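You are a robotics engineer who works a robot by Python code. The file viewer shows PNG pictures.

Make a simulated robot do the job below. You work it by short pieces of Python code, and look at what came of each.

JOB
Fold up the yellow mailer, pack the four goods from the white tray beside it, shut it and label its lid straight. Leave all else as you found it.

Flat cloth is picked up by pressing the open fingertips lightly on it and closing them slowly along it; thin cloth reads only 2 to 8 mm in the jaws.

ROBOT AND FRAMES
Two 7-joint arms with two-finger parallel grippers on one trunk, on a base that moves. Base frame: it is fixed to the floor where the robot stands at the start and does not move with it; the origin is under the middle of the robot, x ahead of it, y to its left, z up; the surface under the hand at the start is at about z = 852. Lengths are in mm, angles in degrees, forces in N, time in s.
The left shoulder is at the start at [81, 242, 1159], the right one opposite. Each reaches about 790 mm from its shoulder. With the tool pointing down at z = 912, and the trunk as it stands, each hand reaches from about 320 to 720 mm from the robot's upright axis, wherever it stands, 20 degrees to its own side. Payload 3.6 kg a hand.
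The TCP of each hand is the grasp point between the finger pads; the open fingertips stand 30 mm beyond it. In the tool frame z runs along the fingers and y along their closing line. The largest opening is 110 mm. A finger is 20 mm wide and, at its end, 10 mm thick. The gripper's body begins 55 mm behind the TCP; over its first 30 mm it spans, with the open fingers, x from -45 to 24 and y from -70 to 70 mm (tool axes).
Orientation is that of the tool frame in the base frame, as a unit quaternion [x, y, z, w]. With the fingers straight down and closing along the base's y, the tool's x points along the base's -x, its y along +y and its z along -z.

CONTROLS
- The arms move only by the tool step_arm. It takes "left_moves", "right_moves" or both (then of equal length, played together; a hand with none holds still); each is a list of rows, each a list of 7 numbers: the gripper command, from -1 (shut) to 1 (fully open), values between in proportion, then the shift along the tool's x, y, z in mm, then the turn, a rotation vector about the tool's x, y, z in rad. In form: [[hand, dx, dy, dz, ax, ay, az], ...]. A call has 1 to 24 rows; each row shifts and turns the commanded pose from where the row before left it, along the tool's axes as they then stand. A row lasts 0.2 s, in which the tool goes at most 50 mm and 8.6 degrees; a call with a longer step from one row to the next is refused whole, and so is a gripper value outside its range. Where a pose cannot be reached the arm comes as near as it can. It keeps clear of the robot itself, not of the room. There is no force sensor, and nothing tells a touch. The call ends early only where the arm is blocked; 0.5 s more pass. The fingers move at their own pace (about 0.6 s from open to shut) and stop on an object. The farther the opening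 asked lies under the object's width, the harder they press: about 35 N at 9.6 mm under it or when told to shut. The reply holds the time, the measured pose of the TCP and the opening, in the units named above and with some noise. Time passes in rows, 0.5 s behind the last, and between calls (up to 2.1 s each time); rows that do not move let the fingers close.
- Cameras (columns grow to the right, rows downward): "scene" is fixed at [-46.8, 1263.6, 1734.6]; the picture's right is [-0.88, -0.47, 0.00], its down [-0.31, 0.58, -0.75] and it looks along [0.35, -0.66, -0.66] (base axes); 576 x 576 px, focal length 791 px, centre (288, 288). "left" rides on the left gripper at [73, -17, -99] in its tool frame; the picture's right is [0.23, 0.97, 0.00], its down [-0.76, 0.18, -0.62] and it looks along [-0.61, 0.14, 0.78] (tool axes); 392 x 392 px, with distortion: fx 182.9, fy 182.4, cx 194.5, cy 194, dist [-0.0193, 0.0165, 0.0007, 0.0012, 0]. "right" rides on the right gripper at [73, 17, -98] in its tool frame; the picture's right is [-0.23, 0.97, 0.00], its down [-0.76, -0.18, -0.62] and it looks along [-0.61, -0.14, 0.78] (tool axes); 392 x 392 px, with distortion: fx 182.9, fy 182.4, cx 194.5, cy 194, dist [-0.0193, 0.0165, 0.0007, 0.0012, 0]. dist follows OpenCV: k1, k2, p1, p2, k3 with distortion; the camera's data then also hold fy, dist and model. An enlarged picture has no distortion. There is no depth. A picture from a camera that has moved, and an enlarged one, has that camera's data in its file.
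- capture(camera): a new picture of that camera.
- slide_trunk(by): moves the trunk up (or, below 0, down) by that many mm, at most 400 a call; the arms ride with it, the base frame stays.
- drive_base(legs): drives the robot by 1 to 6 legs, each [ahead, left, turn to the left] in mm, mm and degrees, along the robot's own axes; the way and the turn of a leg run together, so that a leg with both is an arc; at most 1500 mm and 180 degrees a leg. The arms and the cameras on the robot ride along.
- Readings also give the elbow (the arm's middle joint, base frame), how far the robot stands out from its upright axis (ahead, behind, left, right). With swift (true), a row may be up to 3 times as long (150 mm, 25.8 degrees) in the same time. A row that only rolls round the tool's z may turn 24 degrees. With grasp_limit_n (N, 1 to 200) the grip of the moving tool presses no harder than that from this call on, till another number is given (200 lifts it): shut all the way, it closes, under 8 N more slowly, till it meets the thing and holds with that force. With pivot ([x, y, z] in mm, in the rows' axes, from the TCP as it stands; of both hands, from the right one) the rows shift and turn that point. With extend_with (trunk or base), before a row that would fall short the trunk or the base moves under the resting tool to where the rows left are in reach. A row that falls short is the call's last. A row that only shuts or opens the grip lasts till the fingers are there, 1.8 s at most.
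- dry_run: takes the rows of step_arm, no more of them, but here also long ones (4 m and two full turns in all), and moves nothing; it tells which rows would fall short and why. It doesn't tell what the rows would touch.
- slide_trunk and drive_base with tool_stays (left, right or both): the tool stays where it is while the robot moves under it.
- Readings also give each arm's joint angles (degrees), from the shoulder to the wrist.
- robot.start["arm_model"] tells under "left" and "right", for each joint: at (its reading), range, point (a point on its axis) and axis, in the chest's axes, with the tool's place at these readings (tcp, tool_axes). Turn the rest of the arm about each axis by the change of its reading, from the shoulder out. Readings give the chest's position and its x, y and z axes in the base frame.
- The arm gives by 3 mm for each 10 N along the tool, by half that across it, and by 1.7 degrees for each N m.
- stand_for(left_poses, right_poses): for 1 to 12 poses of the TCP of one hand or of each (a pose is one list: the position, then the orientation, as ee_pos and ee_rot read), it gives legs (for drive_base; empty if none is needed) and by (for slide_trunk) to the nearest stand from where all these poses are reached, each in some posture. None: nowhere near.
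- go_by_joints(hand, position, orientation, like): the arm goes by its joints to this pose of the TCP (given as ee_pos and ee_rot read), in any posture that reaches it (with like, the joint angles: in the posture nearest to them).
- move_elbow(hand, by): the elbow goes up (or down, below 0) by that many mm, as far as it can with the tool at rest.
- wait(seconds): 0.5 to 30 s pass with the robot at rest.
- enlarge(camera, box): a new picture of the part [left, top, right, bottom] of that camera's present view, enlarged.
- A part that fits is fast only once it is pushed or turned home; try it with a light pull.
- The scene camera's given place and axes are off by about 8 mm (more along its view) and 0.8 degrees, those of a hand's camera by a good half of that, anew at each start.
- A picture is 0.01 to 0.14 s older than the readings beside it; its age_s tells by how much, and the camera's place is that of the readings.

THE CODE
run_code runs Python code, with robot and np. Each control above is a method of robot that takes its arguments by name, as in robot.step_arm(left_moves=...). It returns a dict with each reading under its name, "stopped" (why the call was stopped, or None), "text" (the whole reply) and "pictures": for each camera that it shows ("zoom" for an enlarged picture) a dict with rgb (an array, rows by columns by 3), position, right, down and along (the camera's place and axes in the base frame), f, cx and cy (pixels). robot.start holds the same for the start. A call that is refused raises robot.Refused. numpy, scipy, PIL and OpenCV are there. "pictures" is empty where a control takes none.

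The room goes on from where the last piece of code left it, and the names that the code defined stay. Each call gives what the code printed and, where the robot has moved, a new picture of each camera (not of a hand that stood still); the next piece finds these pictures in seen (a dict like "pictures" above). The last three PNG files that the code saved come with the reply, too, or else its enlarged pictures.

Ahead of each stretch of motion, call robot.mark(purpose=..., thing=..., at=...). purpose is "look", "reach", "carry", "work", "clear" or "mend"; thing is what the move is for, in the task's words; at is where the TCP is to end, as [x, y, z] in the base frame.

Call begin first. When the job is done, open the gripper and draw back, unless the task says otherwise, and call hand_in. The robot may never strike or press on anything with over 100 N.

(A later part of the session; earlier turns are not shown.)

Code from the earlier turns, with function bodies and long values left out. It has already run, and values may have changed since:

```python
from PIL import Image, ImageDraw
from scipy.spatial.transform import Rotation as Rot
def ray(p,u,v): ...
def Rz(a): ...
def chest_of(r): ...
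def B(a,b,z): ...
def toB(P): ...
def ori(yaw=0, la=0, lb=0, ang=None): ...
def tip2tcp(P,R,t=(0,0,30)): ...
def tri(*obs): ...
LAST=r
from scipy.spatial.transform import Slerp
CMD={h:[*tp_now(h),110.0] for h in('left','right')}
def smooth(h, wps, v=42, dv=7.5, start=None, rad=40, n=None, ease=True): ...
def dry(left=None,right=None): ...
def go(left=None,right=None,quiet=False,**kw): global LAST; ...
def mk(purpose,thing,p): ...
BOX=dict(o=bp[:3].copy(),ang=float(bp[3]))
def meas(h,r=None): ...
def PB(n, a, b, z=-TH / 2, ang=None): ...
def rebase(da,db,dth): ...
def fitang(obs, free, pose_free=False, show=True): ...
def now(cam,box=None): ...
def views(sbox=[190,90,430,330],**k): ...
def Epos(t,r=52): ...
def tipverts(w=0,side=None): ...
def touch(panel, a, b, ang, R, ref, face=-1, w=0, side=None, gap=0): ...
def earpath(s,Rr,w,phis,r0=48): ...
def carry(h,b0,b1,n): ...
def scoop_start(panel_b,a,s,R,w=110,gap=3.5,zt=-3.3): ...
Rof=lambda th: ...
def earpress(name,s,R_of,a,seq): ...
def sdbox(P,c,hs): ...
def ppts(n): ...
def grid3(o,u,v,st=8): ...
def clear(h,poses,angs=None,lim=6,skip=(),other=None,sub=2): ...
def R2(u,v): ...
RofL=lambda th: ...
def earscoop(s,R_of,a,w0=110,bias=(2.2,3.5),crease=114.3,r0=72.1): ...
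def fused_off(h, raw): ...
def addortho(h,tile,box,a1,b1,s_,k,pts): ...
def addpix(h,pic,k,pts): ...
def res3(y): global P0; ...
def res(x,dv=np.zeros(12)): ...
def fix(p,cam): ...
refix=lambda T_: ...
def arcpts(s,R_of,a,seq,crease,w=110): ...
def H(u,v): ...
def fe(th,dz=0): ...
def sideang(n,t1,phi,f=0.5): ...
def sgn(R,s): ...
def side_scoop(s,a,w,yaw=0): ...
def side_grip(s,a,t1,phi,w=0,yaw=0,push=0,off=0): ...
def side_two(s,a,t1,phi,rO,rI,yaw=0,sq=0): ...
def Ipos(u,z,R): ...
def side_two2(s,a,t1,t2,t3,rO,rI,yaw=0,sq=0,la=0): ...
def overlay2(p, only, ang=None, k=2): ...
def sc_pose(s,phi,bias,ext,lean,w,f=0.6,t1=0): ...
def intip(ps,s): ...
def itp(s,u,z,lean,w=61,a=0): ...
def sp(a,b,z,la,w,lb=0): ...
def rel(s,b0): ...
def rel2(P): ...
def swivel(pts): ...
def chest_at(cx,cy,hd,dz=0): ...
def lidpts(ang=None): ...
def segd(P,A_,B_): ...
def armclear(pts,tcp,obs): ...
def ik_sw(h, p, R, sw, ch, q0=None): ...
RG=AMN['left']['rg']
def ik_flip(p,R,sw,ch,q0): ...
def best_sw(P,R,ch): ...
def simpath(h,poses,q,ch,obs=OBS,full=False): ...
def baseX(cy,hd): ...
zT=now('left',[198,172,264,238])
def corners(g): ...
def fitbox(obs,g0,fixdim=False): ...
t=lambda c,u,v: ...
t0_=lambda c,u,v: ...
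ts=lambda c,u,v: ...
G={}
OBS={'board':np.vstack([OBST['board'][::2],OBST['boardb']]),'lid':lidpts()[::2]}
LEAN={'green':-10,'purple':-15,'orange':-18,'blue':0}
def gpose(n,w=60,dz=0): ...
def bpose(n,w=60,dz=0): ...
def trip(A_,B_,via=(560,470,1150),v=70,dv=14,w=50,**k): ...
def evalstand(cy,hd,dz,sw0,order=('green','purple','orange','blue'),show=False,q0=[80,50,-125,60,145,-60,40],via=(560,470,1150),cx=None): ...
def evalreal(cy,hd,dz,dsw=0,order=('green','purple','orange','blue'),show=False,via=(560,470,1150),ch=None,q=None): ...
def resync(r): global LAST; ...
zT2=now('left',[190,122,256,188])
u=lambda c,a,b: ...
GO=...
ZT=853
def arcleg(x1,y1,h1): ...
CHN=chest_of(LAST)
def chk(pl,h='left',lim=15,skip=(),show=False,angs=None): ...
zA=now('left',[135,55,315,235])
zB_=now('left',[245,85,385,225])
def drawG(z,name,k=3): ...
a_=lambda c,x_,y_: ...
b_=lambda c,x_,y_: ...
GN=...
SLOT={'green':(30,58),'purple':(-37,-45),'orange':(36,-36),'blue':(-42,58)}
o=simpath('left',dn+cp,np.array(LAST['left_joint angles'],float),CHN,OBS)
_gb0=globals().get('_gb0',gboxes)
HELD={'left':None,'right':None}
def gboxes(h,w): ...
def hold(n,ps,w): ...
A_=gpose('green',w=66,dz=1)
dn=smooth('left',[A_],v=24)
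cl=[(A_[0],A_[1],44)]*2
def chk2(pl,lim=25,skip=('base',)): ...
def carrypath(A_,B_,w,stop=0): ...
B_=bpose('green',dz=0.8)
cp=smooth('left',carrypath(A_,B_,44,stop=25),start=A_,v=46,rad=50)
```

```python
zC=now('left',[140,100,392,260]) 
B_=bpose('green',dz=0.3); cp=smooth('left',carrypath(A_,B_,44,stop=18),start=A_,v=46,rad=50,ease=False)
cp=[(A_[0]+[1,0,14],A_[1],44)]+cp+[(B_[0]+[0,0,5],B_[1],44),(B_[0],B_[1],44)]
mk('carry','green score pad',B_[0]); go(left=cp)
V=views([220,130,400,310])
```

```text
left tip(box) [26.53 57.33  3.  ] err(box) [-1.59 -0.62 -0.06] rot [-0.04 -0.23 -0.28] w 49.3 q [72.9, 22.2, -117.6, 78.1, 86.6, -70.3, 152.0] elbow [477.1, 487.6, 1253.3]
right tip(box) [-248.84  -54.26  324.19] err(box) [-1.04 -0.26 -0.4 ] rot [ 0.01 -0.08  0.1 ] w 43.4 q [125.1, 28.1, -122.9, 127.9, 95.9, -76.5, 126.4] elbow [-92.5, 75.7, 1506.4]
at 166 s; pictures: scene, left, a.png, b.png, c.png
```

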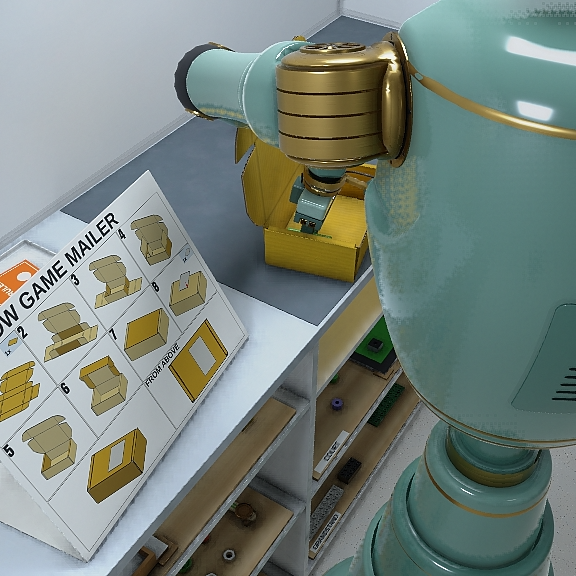

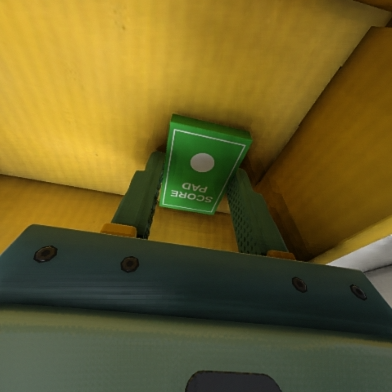

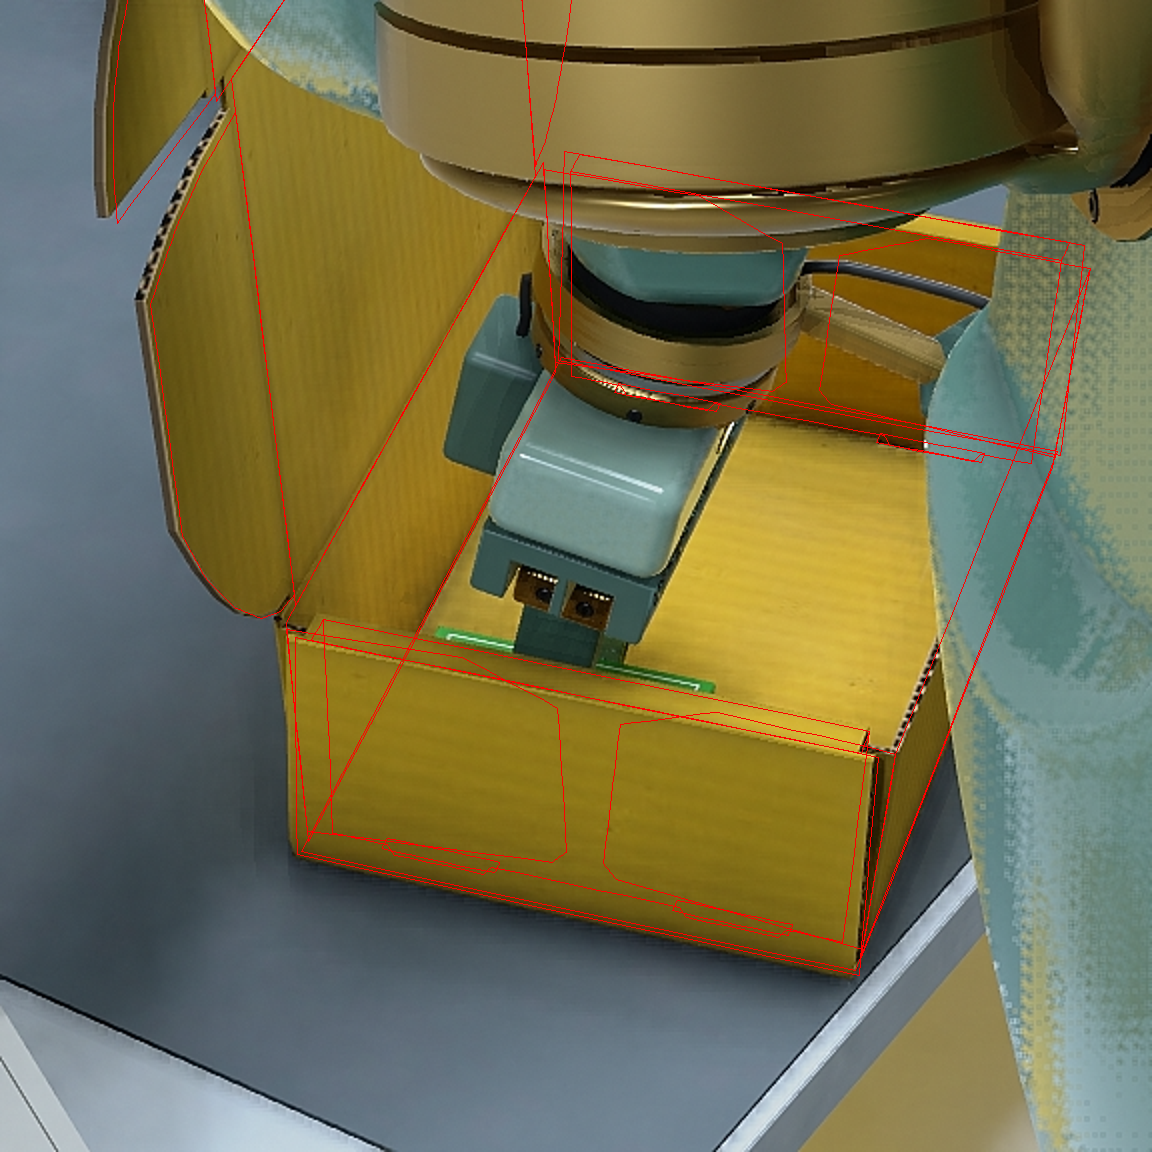

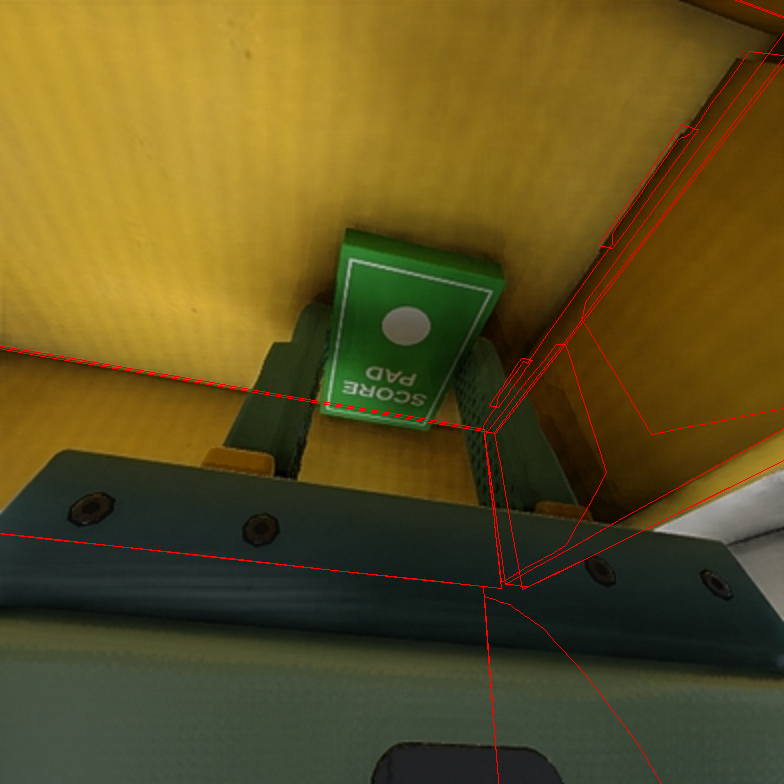

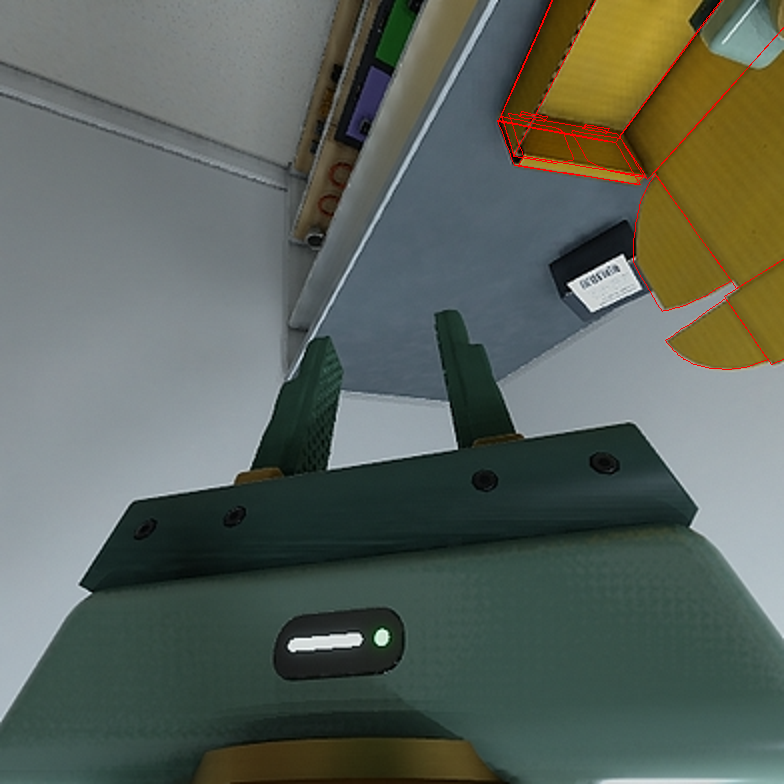

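```python
zS2=now('left',[280,40,380,140]); Image.fromarray(zS2['rgb']).resize((784,784),Image.BICUBIC).save('b.png')
def gpose(n,w=60,dz=0,dx=0,yaw=0):
    g=G[n]; R=ori(la=LEAN[n],ang=g[2]+yaw); return (tip2tcp(np.array([g[0],g[1],ZT+1+10*abs(np.sin(np.radians(LEAN[n])))+dz])+Rz(g[2])@[dx,0,0],R,(0,0,30)),R,w)
def backpath(B_,A_,w0,w1,stop):
    wp=carrypath(A_,B_,w1)[::-1][1:-1]; wp[0]=(wp[0][0],wp[0][1],w0)
    return [(B_[0]+[0,0,1],B_[1],w0)]+smooth('left',wp+[(A_[0]+[2,0,stop],A_[1],w1)],start=(B_[0]+[0,0,1],B_[1],w0),v=46,rad=50)
HELD['left']=None; Bp=B_; A_=gpose('purple',w=60,dz=9,dx=3)
pl=backpath(Bp,A_,60,60,35); chk2(pl)
if dry(pl,None):
    mk('reach','purple trick shots box',A_[0]); go(left=pl)
    zP=now('left',[110,50,310,250]); drawG(zP,'a.png')
```

```text
rows 24 ik err 0.1 {'board': 84, 'lid': 9} margins [44. 46.  7.  7. 35. 60.  2.] end q [  79.   74. -136.   57.  129.  -31.   26.]
left close: {('fearL', 'tip+'): (21.4, 2), ('fearL', 'shank+'): (17.3, 0), ('fearL', 'clamp+'): (17.0, 0), ('fearL', 'body'): (21.3, 0), ('bearL', 'tip+'): (12.8, 2), ('bearL', 'shank+'): (8.4, 1), ('bearL', 'clamp+'): (10.1, 0), ('bearL', 'body'): (19.9, 0), ('outerL', 'tip+'): (20.9, 2), ('outerL', 'shank+'): (16.6, 2), ('outerL', 'clamp+'): (16.2, 0), ('outerL', 'body'): (10.5, 0), ('stripL', 'shank+'): (7.3, 2), ('stripL', 'clamp+'): (6.8, 0), ('stripL', 'body'): (10.5, 0), ('innerL', 'tip+'): (11.6, 2), ('innerL', 'shank+'): (7.3, 2), ('innerL', 'clamp+'): (6.8, 0), ('innerL', 'body'): (10.5, 0), ('table', 'tip+'): (5.1, 0), ('table', 'tip-'): (5.1, 0), ('stripL', 'tip+'): (11.6, 2)}
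dry 24 every row is in reach
left tip(box) [437.14 402.31  46.01] err(box) [-2.4  -0.4   0.72] rot [ 0.21 -0.06  0.24] w 60.0 q [68.6, 76.7, -118.5, 59.5, 116.6, -35.1, 34.3] elbow [517.1, 765.0, 1310.8]
right tip(box) [-248.31  -54.11  324.22] err(box) [-0.47 -0.11 -0.35] rot [0.   0.   0.08] w 43.4 q [125.3, 28.2, -122.8, 127.9, 96.1, -76.5, 126.3] elbow [-92.5, 75.7, 1506.4]
at 171 s; pictures: scene, left, b.png, a.png
```

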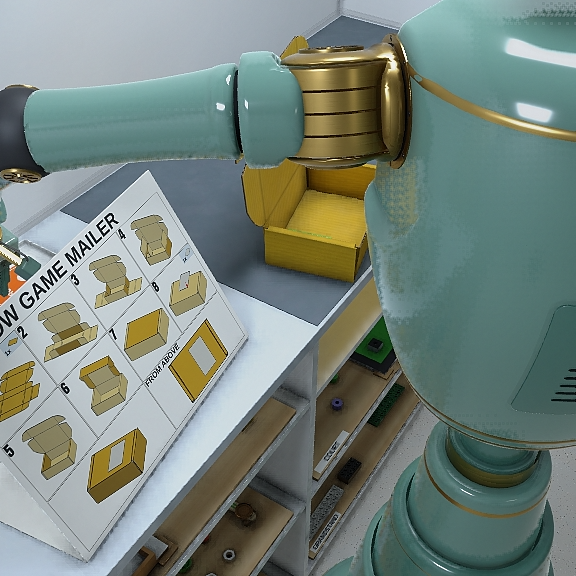

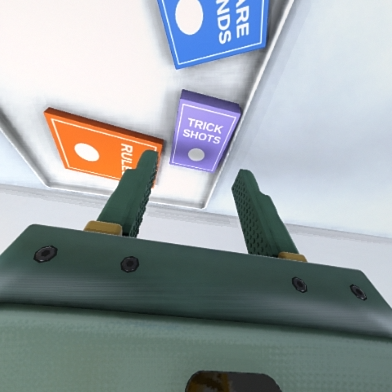

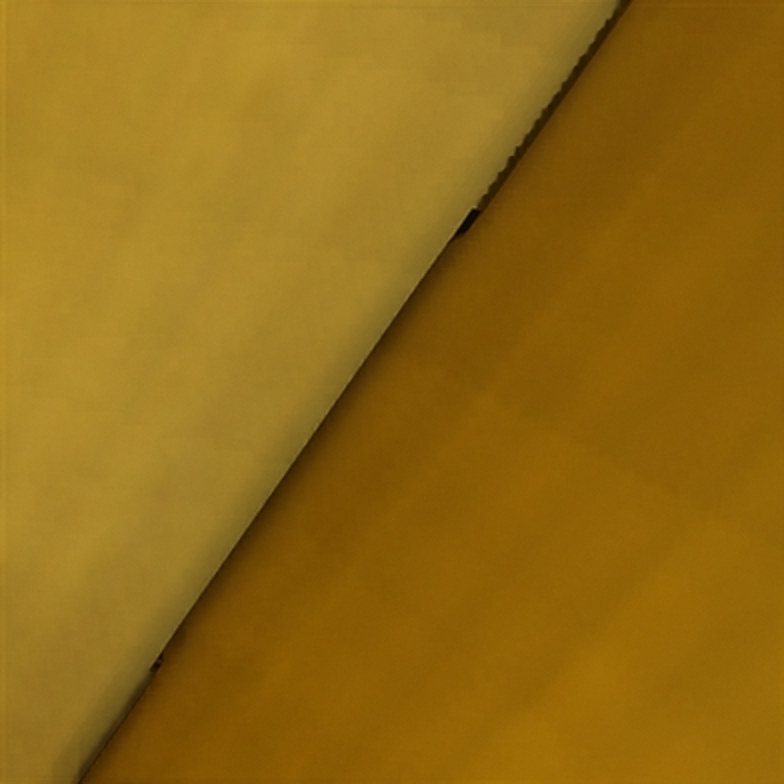

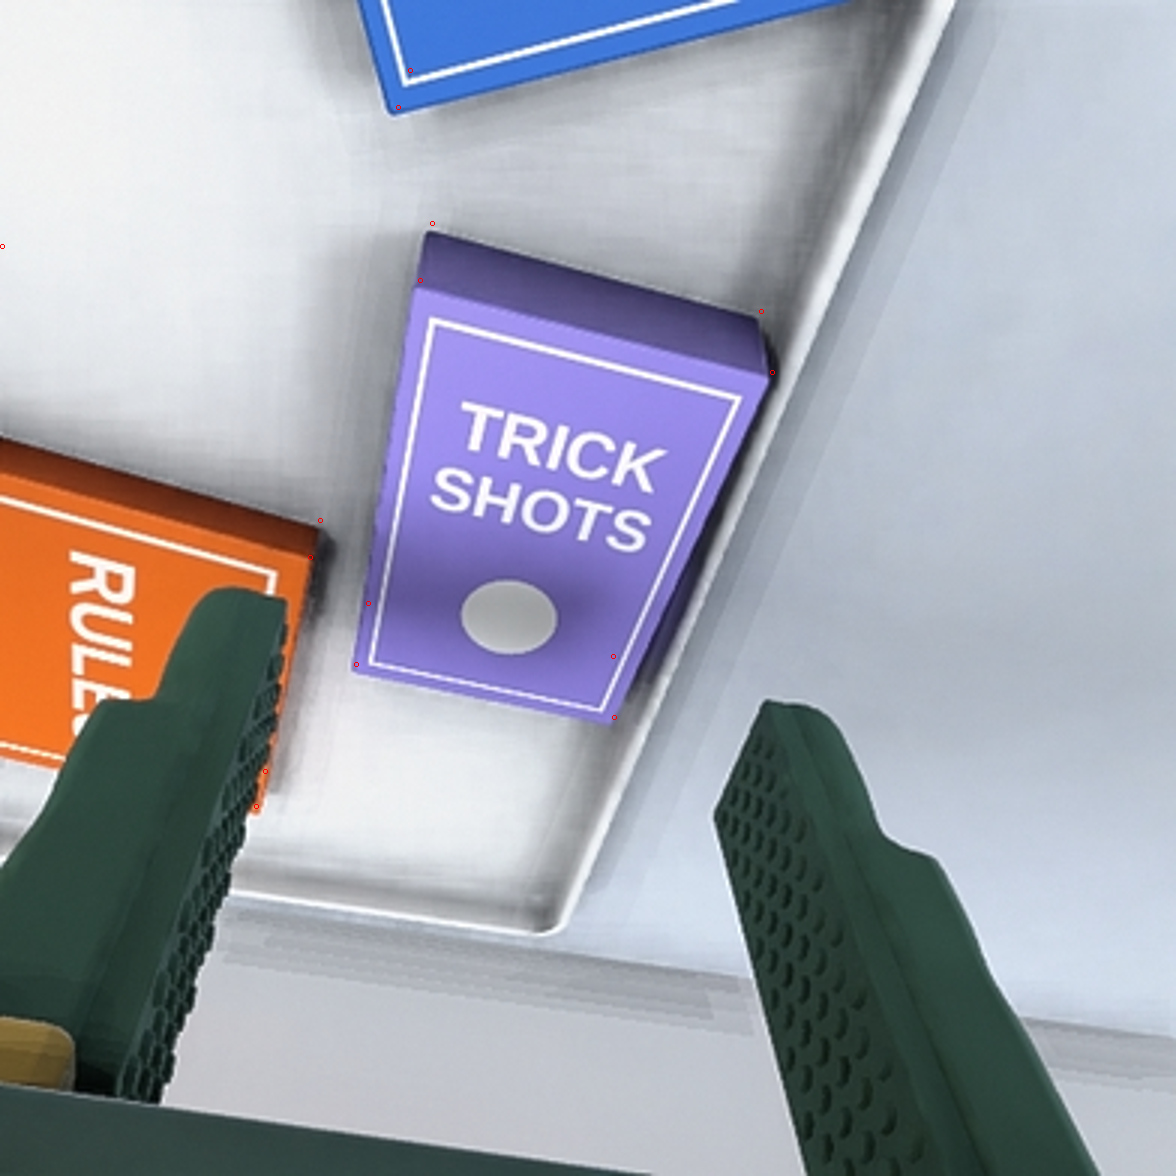

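```python
p_=lambda c,x_,y_:(zP,c,x_/3,y_/3)
GP=[p_((-1,-1,0),428,231),p_((-1,-1,1),415,287),p_((-1,1,0),757,319),p_((-1,1,1),770,380),p_((1,1,1),612,723),p_((1,-1,1),352,671)]
gp=fitbox(GO['purple']+GN['purple']*2+GP*4,list(G['purple'])+[ZT])
print('rim corner',tri((zT,330/3,901/3),(zT2,522/3,1054/3),(zP,560/3,930/3)))
# rim line seen from the two near views
def plane(z,p1,p2):
    n=np.cross(ray(z,*p1),ray(z,*p2)); n/=np.linalg.norm(n); return n,n@z['position']
n1,d1=plane(zP,(945/3,0),(572/3,905/3)); n2,d2=plane(zB_,(1040/3,350/3),(375/3,868/3))
for x_ in (700,775): print('rim at x',x_,np.linalg.solve(np.array([n1,n2,[1,0,0]]),[d1,d2,x_]))
print(corners(gp)[(-1,1,1)],corners(gp)[(1,1,1)])
```

```text
[774.9 697.4  -7.   65.   45.6  15.8 853.2] res 1.1
rim corner (array([891.84, 718.78, 859.96]), [0.7, 1.0, 0.5])
rim at x 700 [700.   731.28 863.16]
rim at x 775 [775.   726.03 863.9 ]
[745.42 724.07 869.02] [809.96 716.11 869.02]
at 171 s; pictures: none, as the robot has not moved
```

```python
G['purple']=gp[:6]; A_=gpose('purple',w=53,dz=9.4,dx=3.5)
e_=meas('left')[0]-CMD['left'][0]; print(e_)
A_=(A_[0]-e_*0.6,A_[1],53)
dn=smooth('left',[A_],v=20); cl=[(A_[0],A_[1],40)]*2
mk('reach','purple trick shots box',A_[0]); go(left=dn+cl)
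w_=LAST['left_grip_width']
if 43.5<w_<47:
    hold('purple',A_,41); B_=bpose('purple',dz=9.8); B_=(B_[0]+Rz(BOX['ang'])@[3.5,0,0],B_[1],40)
    cp=[(A_[0]+[1,0,14],A_[1],40)]+smooth('left',carrypath(A_,B_,40,stop=18),start=A_,v=46,rad=50,ease=False)+[(B_[0]+[0,0,5],B_[1],40),B_]
    chk2(cp); dry(cp,None)
zP2=now('left',[110,80,310,280]); drawG(zP2,'a.png')
```

```text
[-2.27 -0.85  0.72]
left tip(box) [438.43 402.09  11.18] err(box) [-1.24 -0.79  0.93] rot [ 0.31 -0.01 -0.19] w 45.3 q [59.2, 70.6, -114.9, 50.4, 126.3, -31.7, 24.7] elbow [520.5, 741.8, 1281.9]
right tip(box) [-248.69  -53.98  324.31] err(box) [-0.89  0.02 -0.27] rot [ 0.   -0.09  0.1 ] w 43.4 q [125.3, 28.2, -122.8, 127.9, 96.2, -76.5, 126.3] elbow [-92.5, 75.7, 1506.4]
rows 27 ik err 0.1 {'board': 66, 'lid': 105} margins [42. 17. 12.  6. 39. 49.  2.] end q [  76.   -6. -133.   45.  111.  -68.  142.]
left close: {('table', 'tip+'): (13.6, 26), ('table', 'tip-'): (13.6, 26), ('table', 'good'): (-12.6, 26), ('front', 'good'): (1.3, 26), ('front', 'shank+'): (19.6, 26), ('front', 'shank-'): (19.6, 26), ('front', 'clamp+'): (16.9, 26), ('front', 'clamp-'): (16.9, 26), ('front', 'body'): (19.5, 26), ('fearR', 'body'): (19.2, 26), ('outerR', 'body'): (17.4, 26), ('stripR', 'body'): (17.0, 26), ('innerR', 'body'): (17.1, 26)}
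dry 27 every row is in reach
at 173 s; pictures: scene, left, a.png
```

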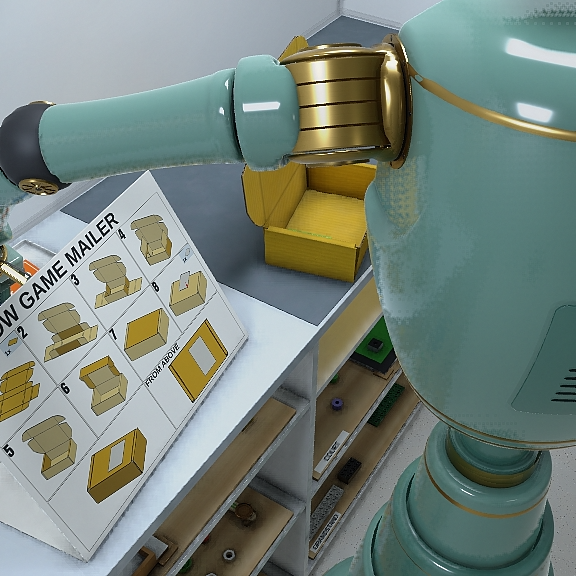

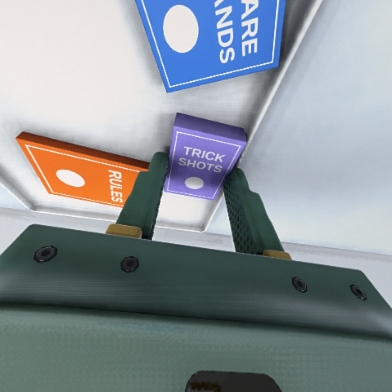

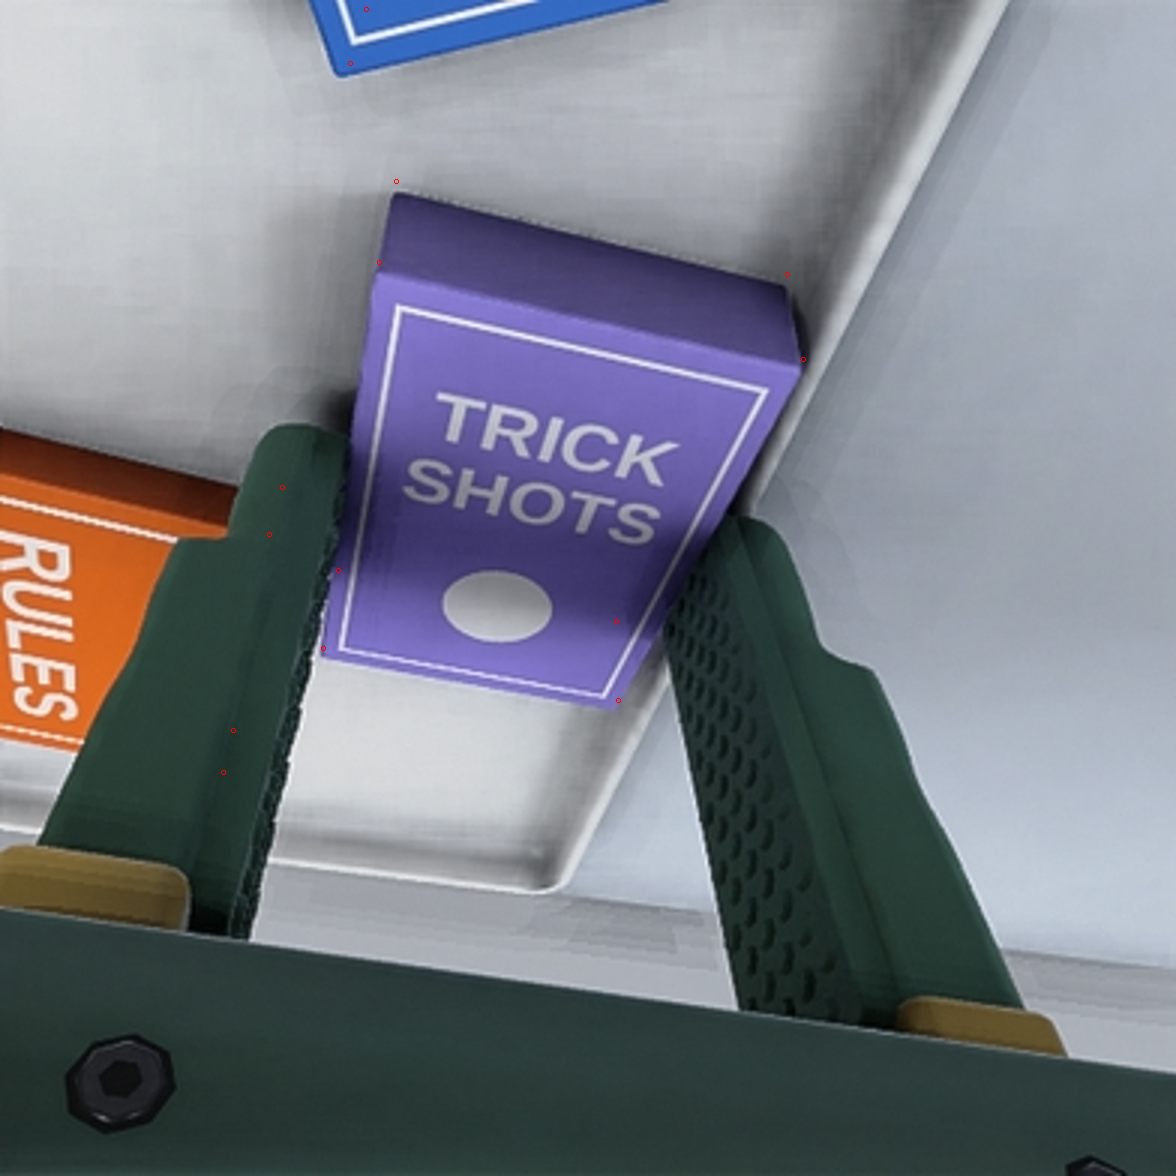

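```python
B_=bpose('purple',dz=9.8); B_=(B_[0]+Rz(BOX['ang'])@[3.0,0,0],B_[1],40)
cp=[(A_[0]+[1,0,12],A_[1],40)]+smooth('left',carrypath(A_,B_,40,stop=18),start=A_,v=46,rad=50,ease=False)+[(B_[0]+[0,0,5],B_[1],40),B_]
mk('carry','purple trick shots box',B_[0]); go(left=cp[:3],quiet=True); print(LAST['left_grip_width'])
z3=now('left',[110,80,310,280]); dif=np.abs(z3['rgb'][100:200,150:230].astype(int)-zP2['rgb'][100:200,150:230]).mean(); print('dif',dif, z3['rgb'][190,150:200].mean(0))
if LAST['left_grip_width']>43.5:
    go(left=cp[3:]); V=views([220,130,400,310])
```

```text
45.3
dif 13.091166666666666 [ 74.68  69.48 112.18]
left tip(box) [-35.69 -44.61  13.34] err(box) [-1.69  0.39 -0.05] rot [ 0.03 -0.01 -0.09] w 45.3 q [73.2, -4.0, -123.3, 45.7, 103.1, -72.7, 143.9] elbow [375.7, 393.1, 1246.2]
right tip(box) [-248.86  -54.55  324.39] err(box) [-1.06 -0.55 -0.2 ] rot [ 0.01 -0.09  0.1 ] w 43.4 q [125.4, 28.3, -122.6, 127.9, 96.5, -76.7, 126.2] elbow [-94.5, 76.6, 1507.1]
at 179 s; pictures: scene, left, a.png, b.png, c.png
```

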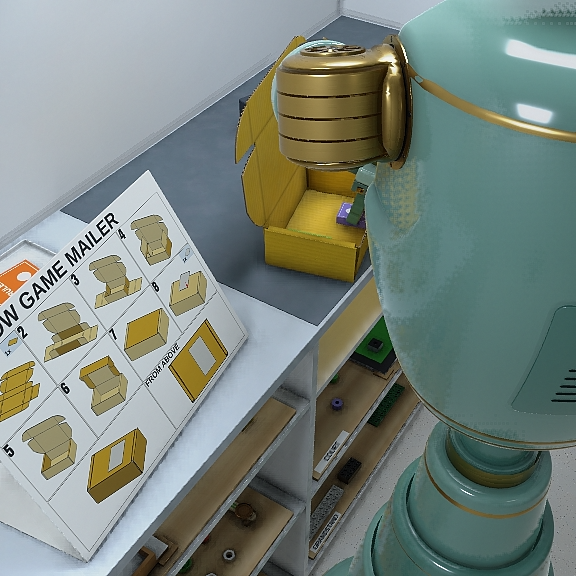

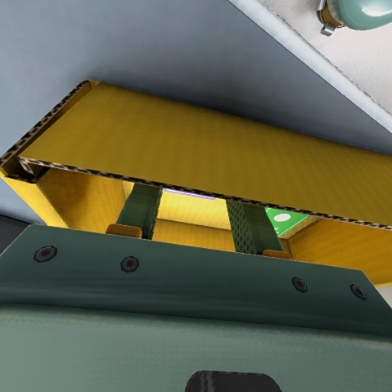

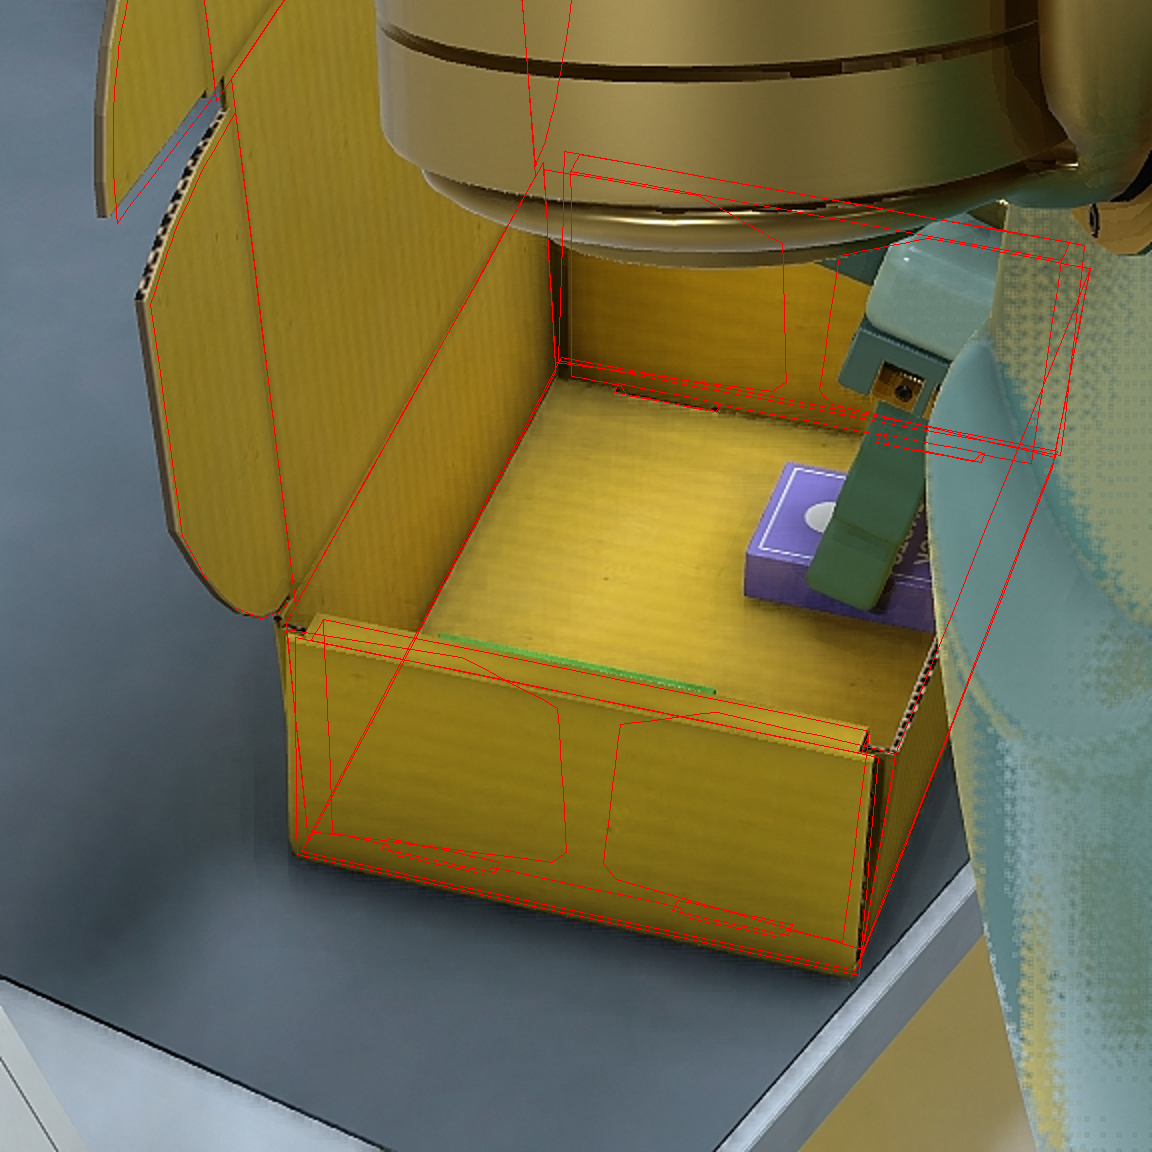

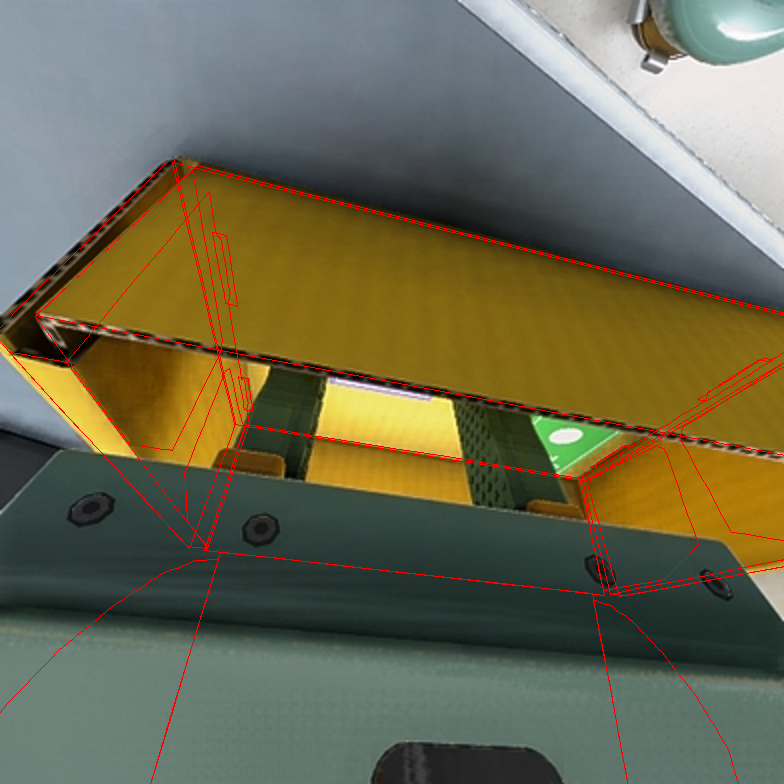

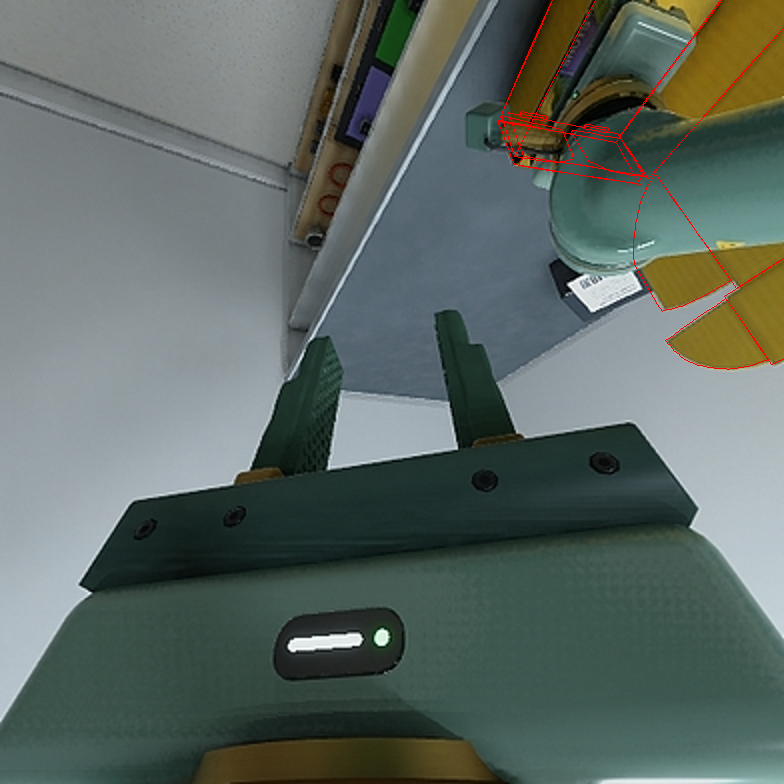

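```python
Bp=B_; LEAN['orange']=-21; SLOT['orange']=(35,-35); HELD['left']=None
A_=gpose('orange',w=110,dz=1,dx=2.5); B_=bpose('orange',dz=0.8); B_=(B_[0]+Rz(BOX['ang'])@[2.5,0,0],B_[1],94)
pl=backpath(Bp,A_,56,110,40); pl=[(p,R,56 if i<4 else w) for i,(p,R,w) in enumerate(pl)]
chk2(pl); hold('orange',A_,100)
cp=smooth('left',carrypath(A_,B_,99,stop=0),start=A_,v=46,rad=50)
chk2(pl+[A_]+cp,lim=15); HELD['left']=None
print(dry(pl[::2]+[A_]+cp[::2]+[B_],None))
```

```text
rows 26 ik err 0.1 {'board': 80, 'lid': 96} margins [27. 19.  2.  5. 40. 69.  2.] end q [  76.   63. -133.   50.  124.  -28.   30.]
left close: {('front', 'shank+'): (19.4, 0), ('front', 'clamp+'): (16.9, 0), ('front', 'shank-'): (19.4, 0), ('front', 'clamp-'): (16.9, 0), ('front', 'body'): (20.4, 0), ('fearR', 'body'): (20.3, 0), ('outerR', 'body'): (18.4, 0), ('stripR', 'shank-'): (22.8, 0), ('stripR', 'clamp-'): (22.5, 0), ('stripR', 'body'): (18.1, 0), ('innerR', 'shank-'): (22.8, 1), ('innerR', 'clamp-'): (22.5, 0), ('innerR', 'body'): (18.2, 0), ('table', 'tip+'): (14.6, 0), ('table', 'tip-'): (14.6, 0), ('cherryL', 'tip-'): (20.9, 13)}
rows 52 ik err 0.1 {'board': 46, 'lid': 46} margins [27. 19.  2.  4. 30. 66.  2.] end q [  76.   -3. -139.   44.  109.  -64.  140.]
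left close: {('front', 'good'): (3.5, 0), ('table', 'tip+'): (2.5, 26), ('table', 'tip-'): (2.5, 26), ('table', 'good'): (-20.0, 51), ('cherryL', 'good'): (11.2, 39), ('back', 'good'): (3.4, 51), ('bearR', 'shank-'): (13.0, 51), ('stripR', 'shank-'): (11.3, 50), ('innerR', 'shank-'): (11.3, 51), ('stripR', 'clamp-'): (10.3, 51), ('innerR', 'clamp-'): (10.3, 51), ('stripR', 'body'): (7.1, 51), ('innerR', 'body'): (7.1, 51), ('bearR', 'clamp-'): (14.5, 51)}
dry 28 every row is in reach
True
at 179 s; pictures: scene
```

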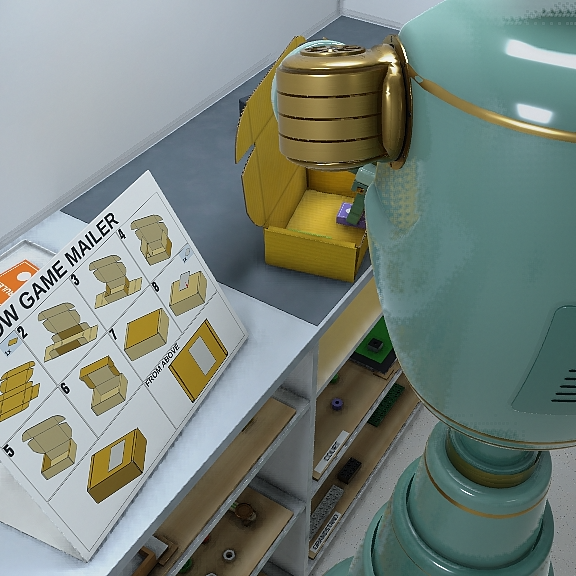

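```python
mk('reach','orange rules booklet',A_[0]); go(left=pl)
zO=now('left',[80,40,320,280]); drawG(zO,'a.png')
```

```text
left tip(box) [456.17 307.45  43.05] err(box) [-0.92  0.16 -0.22] rot [0.02 0.05 0.02] w 109.6 q [70.0, 65.7, -117.8, 51.8, 111.6, -32.7, 37.3] elbow [530.2, 707.1, 1286.7]
right tip(box) [-248.69  -54.15  325.09] err(box) [-0.87 -0.17  0.52] rot [ 0.06 -0.08  0.02] w 43.4 q [125.9, 28.4, -122.4, 128.0, 97.0, -76.8, 125.9] elbow [-96.3, 76.4, 1506.7]
at 185 s; pictures: scene, left, a.png
```

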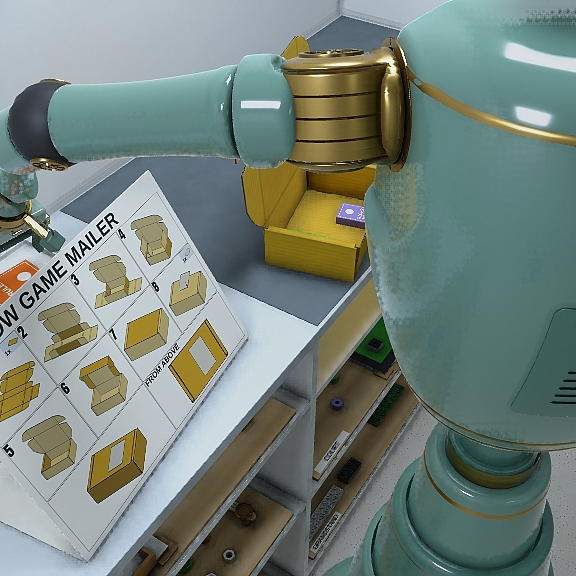

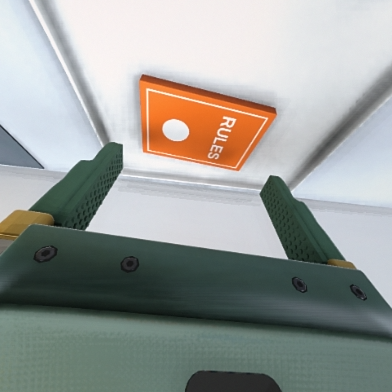

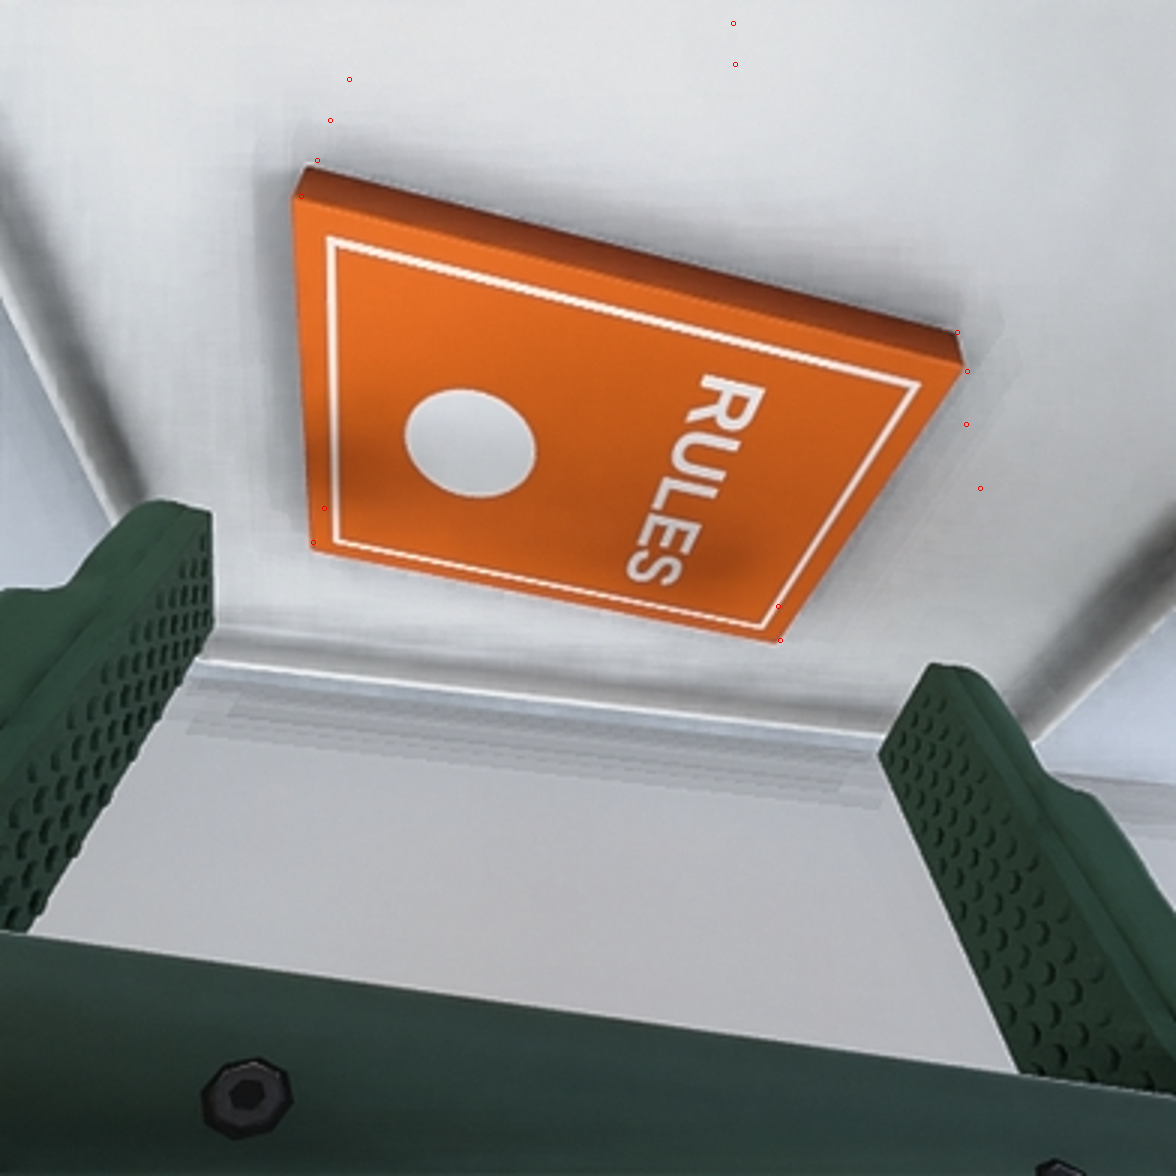

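```python
o_=lambda c,x_,y_:(zO,c,x_/3,y_/3)
GQ=[o_((-1,-1,0),308,166),o_((-1,-1,1),292,198),o_((-1,1,0),956,334),o_((-1,1,1),965,369),o_((1,1,1),777,644),o_((1,-1,1),311,549)]
go_=fitbox(GO['orange'][:3]+GN['orange']*2+GQ*4,list(G['orange'])+[ZT]); G['orange']=go_[:6]
A_=gpose('orange',w=110,dz=1.2,dx=2.5)
dn=smooth('left',[A_],v=20); cl=[(A_[0],A_[1],93.5)]*2
B_=bpose('orange',dz=0.9); B_=(B_[0]+Rz(BOX['ang'])@[2.5,0,0],B_[1],93.5)
cp=[(A_[0]+[0,0,12],A_[1],93.5)]+smooth('left',carrypath(A_,B_,93.5,stop=18),start=A_,v=46,rad=50,ease=False)+[(B_[0]+[0,0,5],B_[1],93.5),B_]
cp=[(p+[-8,6,8] if 11<=i<=15 else p,R,w) for i,(p,R,w) in enumerate(cp)] if False else cp
mk('reach','orange rules booklet',A_[0]); go(left=dn+cl)
if LAST['left_grip_width']>96.5:
    hold('orange',A_,100); chk2(cp,lim=15)
zO2=now('left',[60,60,340,340]); drawG(zO2,'a.png')
```

```text
[811.2 607.  -11.3  68.8  99.5   8.8 854. ] res 0.9
left tip(box) [454.58 305.52   4.29] err(box) [-0.86 -1.44  0.83] rot [0.02 0.15 0.05] w 98.9 q [60.1, 59.1, -111.9, 40.6, 119.7, -30.7, 28.6] elbow [522.0, 687.2, 1254.0]
right tip(box) [-248.56  -54.16  324.56] err(box) [-0.7  -0.18  0.01] rot [0.07 0.01 0.02] w 43.4 q [125.9, 28.4, -122.4, 128.0, 97.0, -76.8, 125.9] elbow [-96.3, 78.1, 1503.0]
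rows 26 ik err 0.1 {'board': 54, 'lid': 46} margins [34. 20.  6.  4. 47. 51.  2.] end q [  77.   -3. -138.   45.  109.  -65.  140.]
left close: {('table', 'tip+'): (4.7, 25), ('table', 'tip-'): (4.7, 25), ('table', 'good'): (-20.5, 25), ('cherryL', 'good'): (10.8, 12), ('back', 'good'): (2.8, 25), ('stripR', 'shank-'): (14.0, 25), ('innerR', 'shank-'): (14.0, 23), ('stripR', 'clamp-'): (13.0, 25), ('innerR', 'clamp-'): (13.0, 25), ('stripR', 'body'): (7.2, 25), ('innerR', 'body'): (7.2, 25)}
at 187 s; pictures: scene, left, a.png
```

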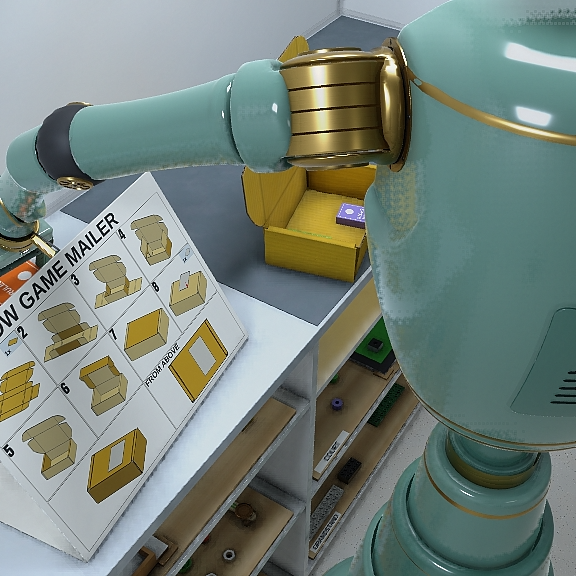

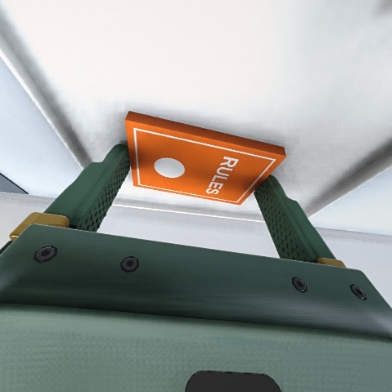

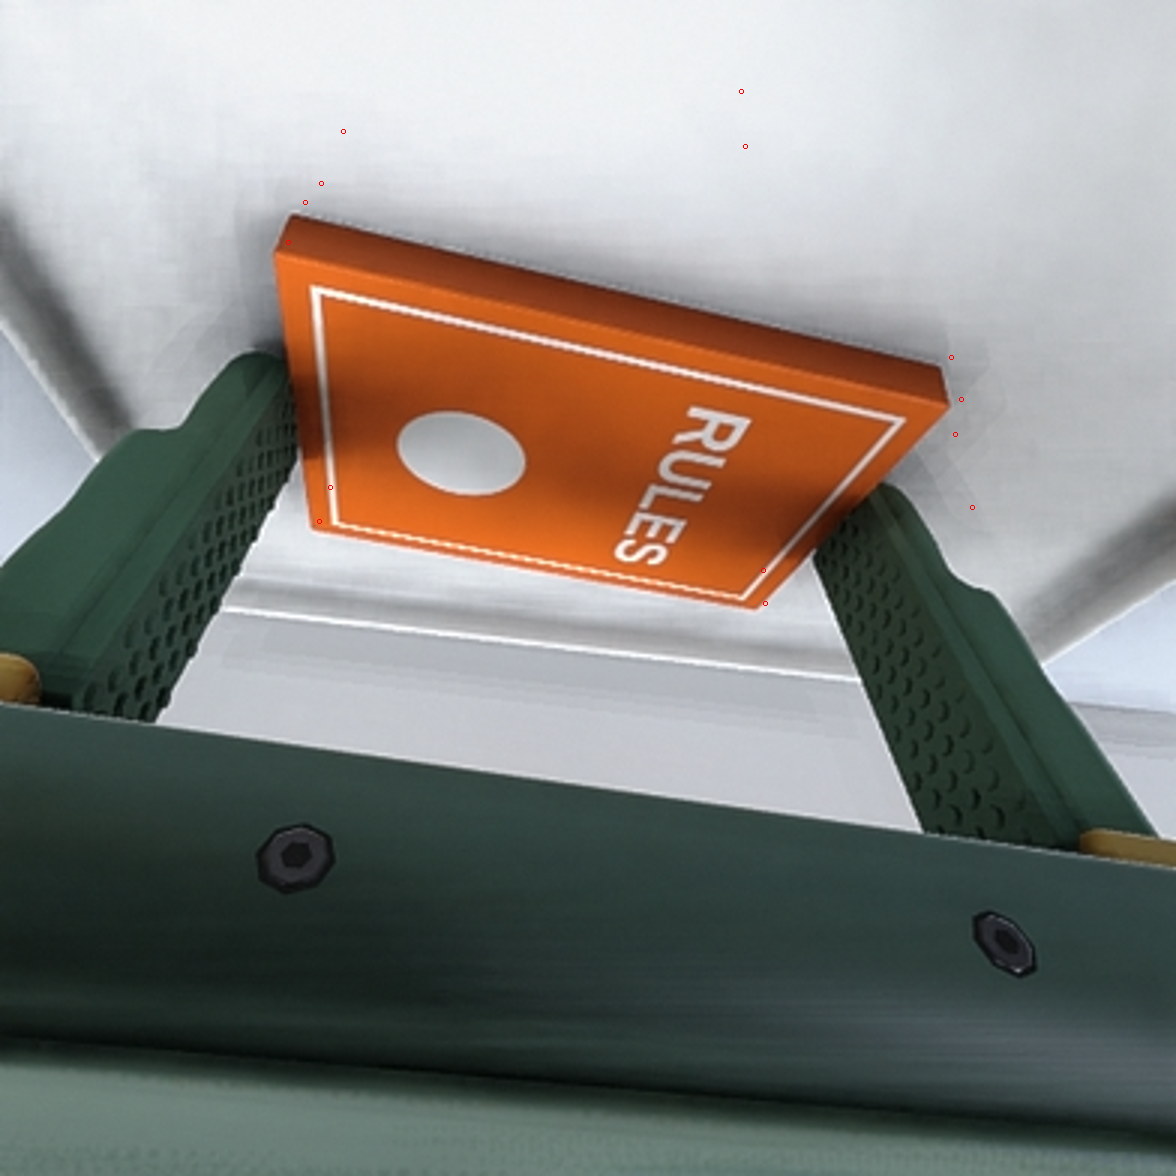

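```python
B_=(B_[0]+Rz(BOX['ang'])@[-0.5,0,0.5],B_[1],93.5)
cp=[(A_[0]+[0,0,12],A_[1],93.5)]+smooth('left',carrypath(A_,B_,93.5,stop=18),start=A_,v=46,rad=50,ease=False)+[(B_[0]+[0,0,5],B_[1],93.5),B_]
mk('carry','orange rules booklet',B_[0]); go(left=cp[:3],quiet=True); print(LAST['left_grip_width'])
if LAST['left_grip_width']>97:
    go(left=cp[3:]); V=views([220,130,400,310])
```

```text
98.8
left tip(box) [ 34.93 -35.32   5.06] err(box) [-2.1  -0.28 -0.94] rot [ 0.01 -0.07 -0.21] w 98.8 q [71.5, 0.5, -122.6, 43.6, 96.6, -72.9, 141.6] elbow [393.9, 406.1, 1236.8]
right tip(box) [-248.75  -54.44  323.94] err(box) [-0.92 -0.49 -0.61] rot [ 0.12 -0.05  0.02] w 43.4 q [125.4, 28.3, -122.6, 127.9, 96.5, -76.7, 126.2] elbow [-96.7, 74.7, 1506.1]
at 193 s; pictures: scene, left, a.png, b.png, c.png
```

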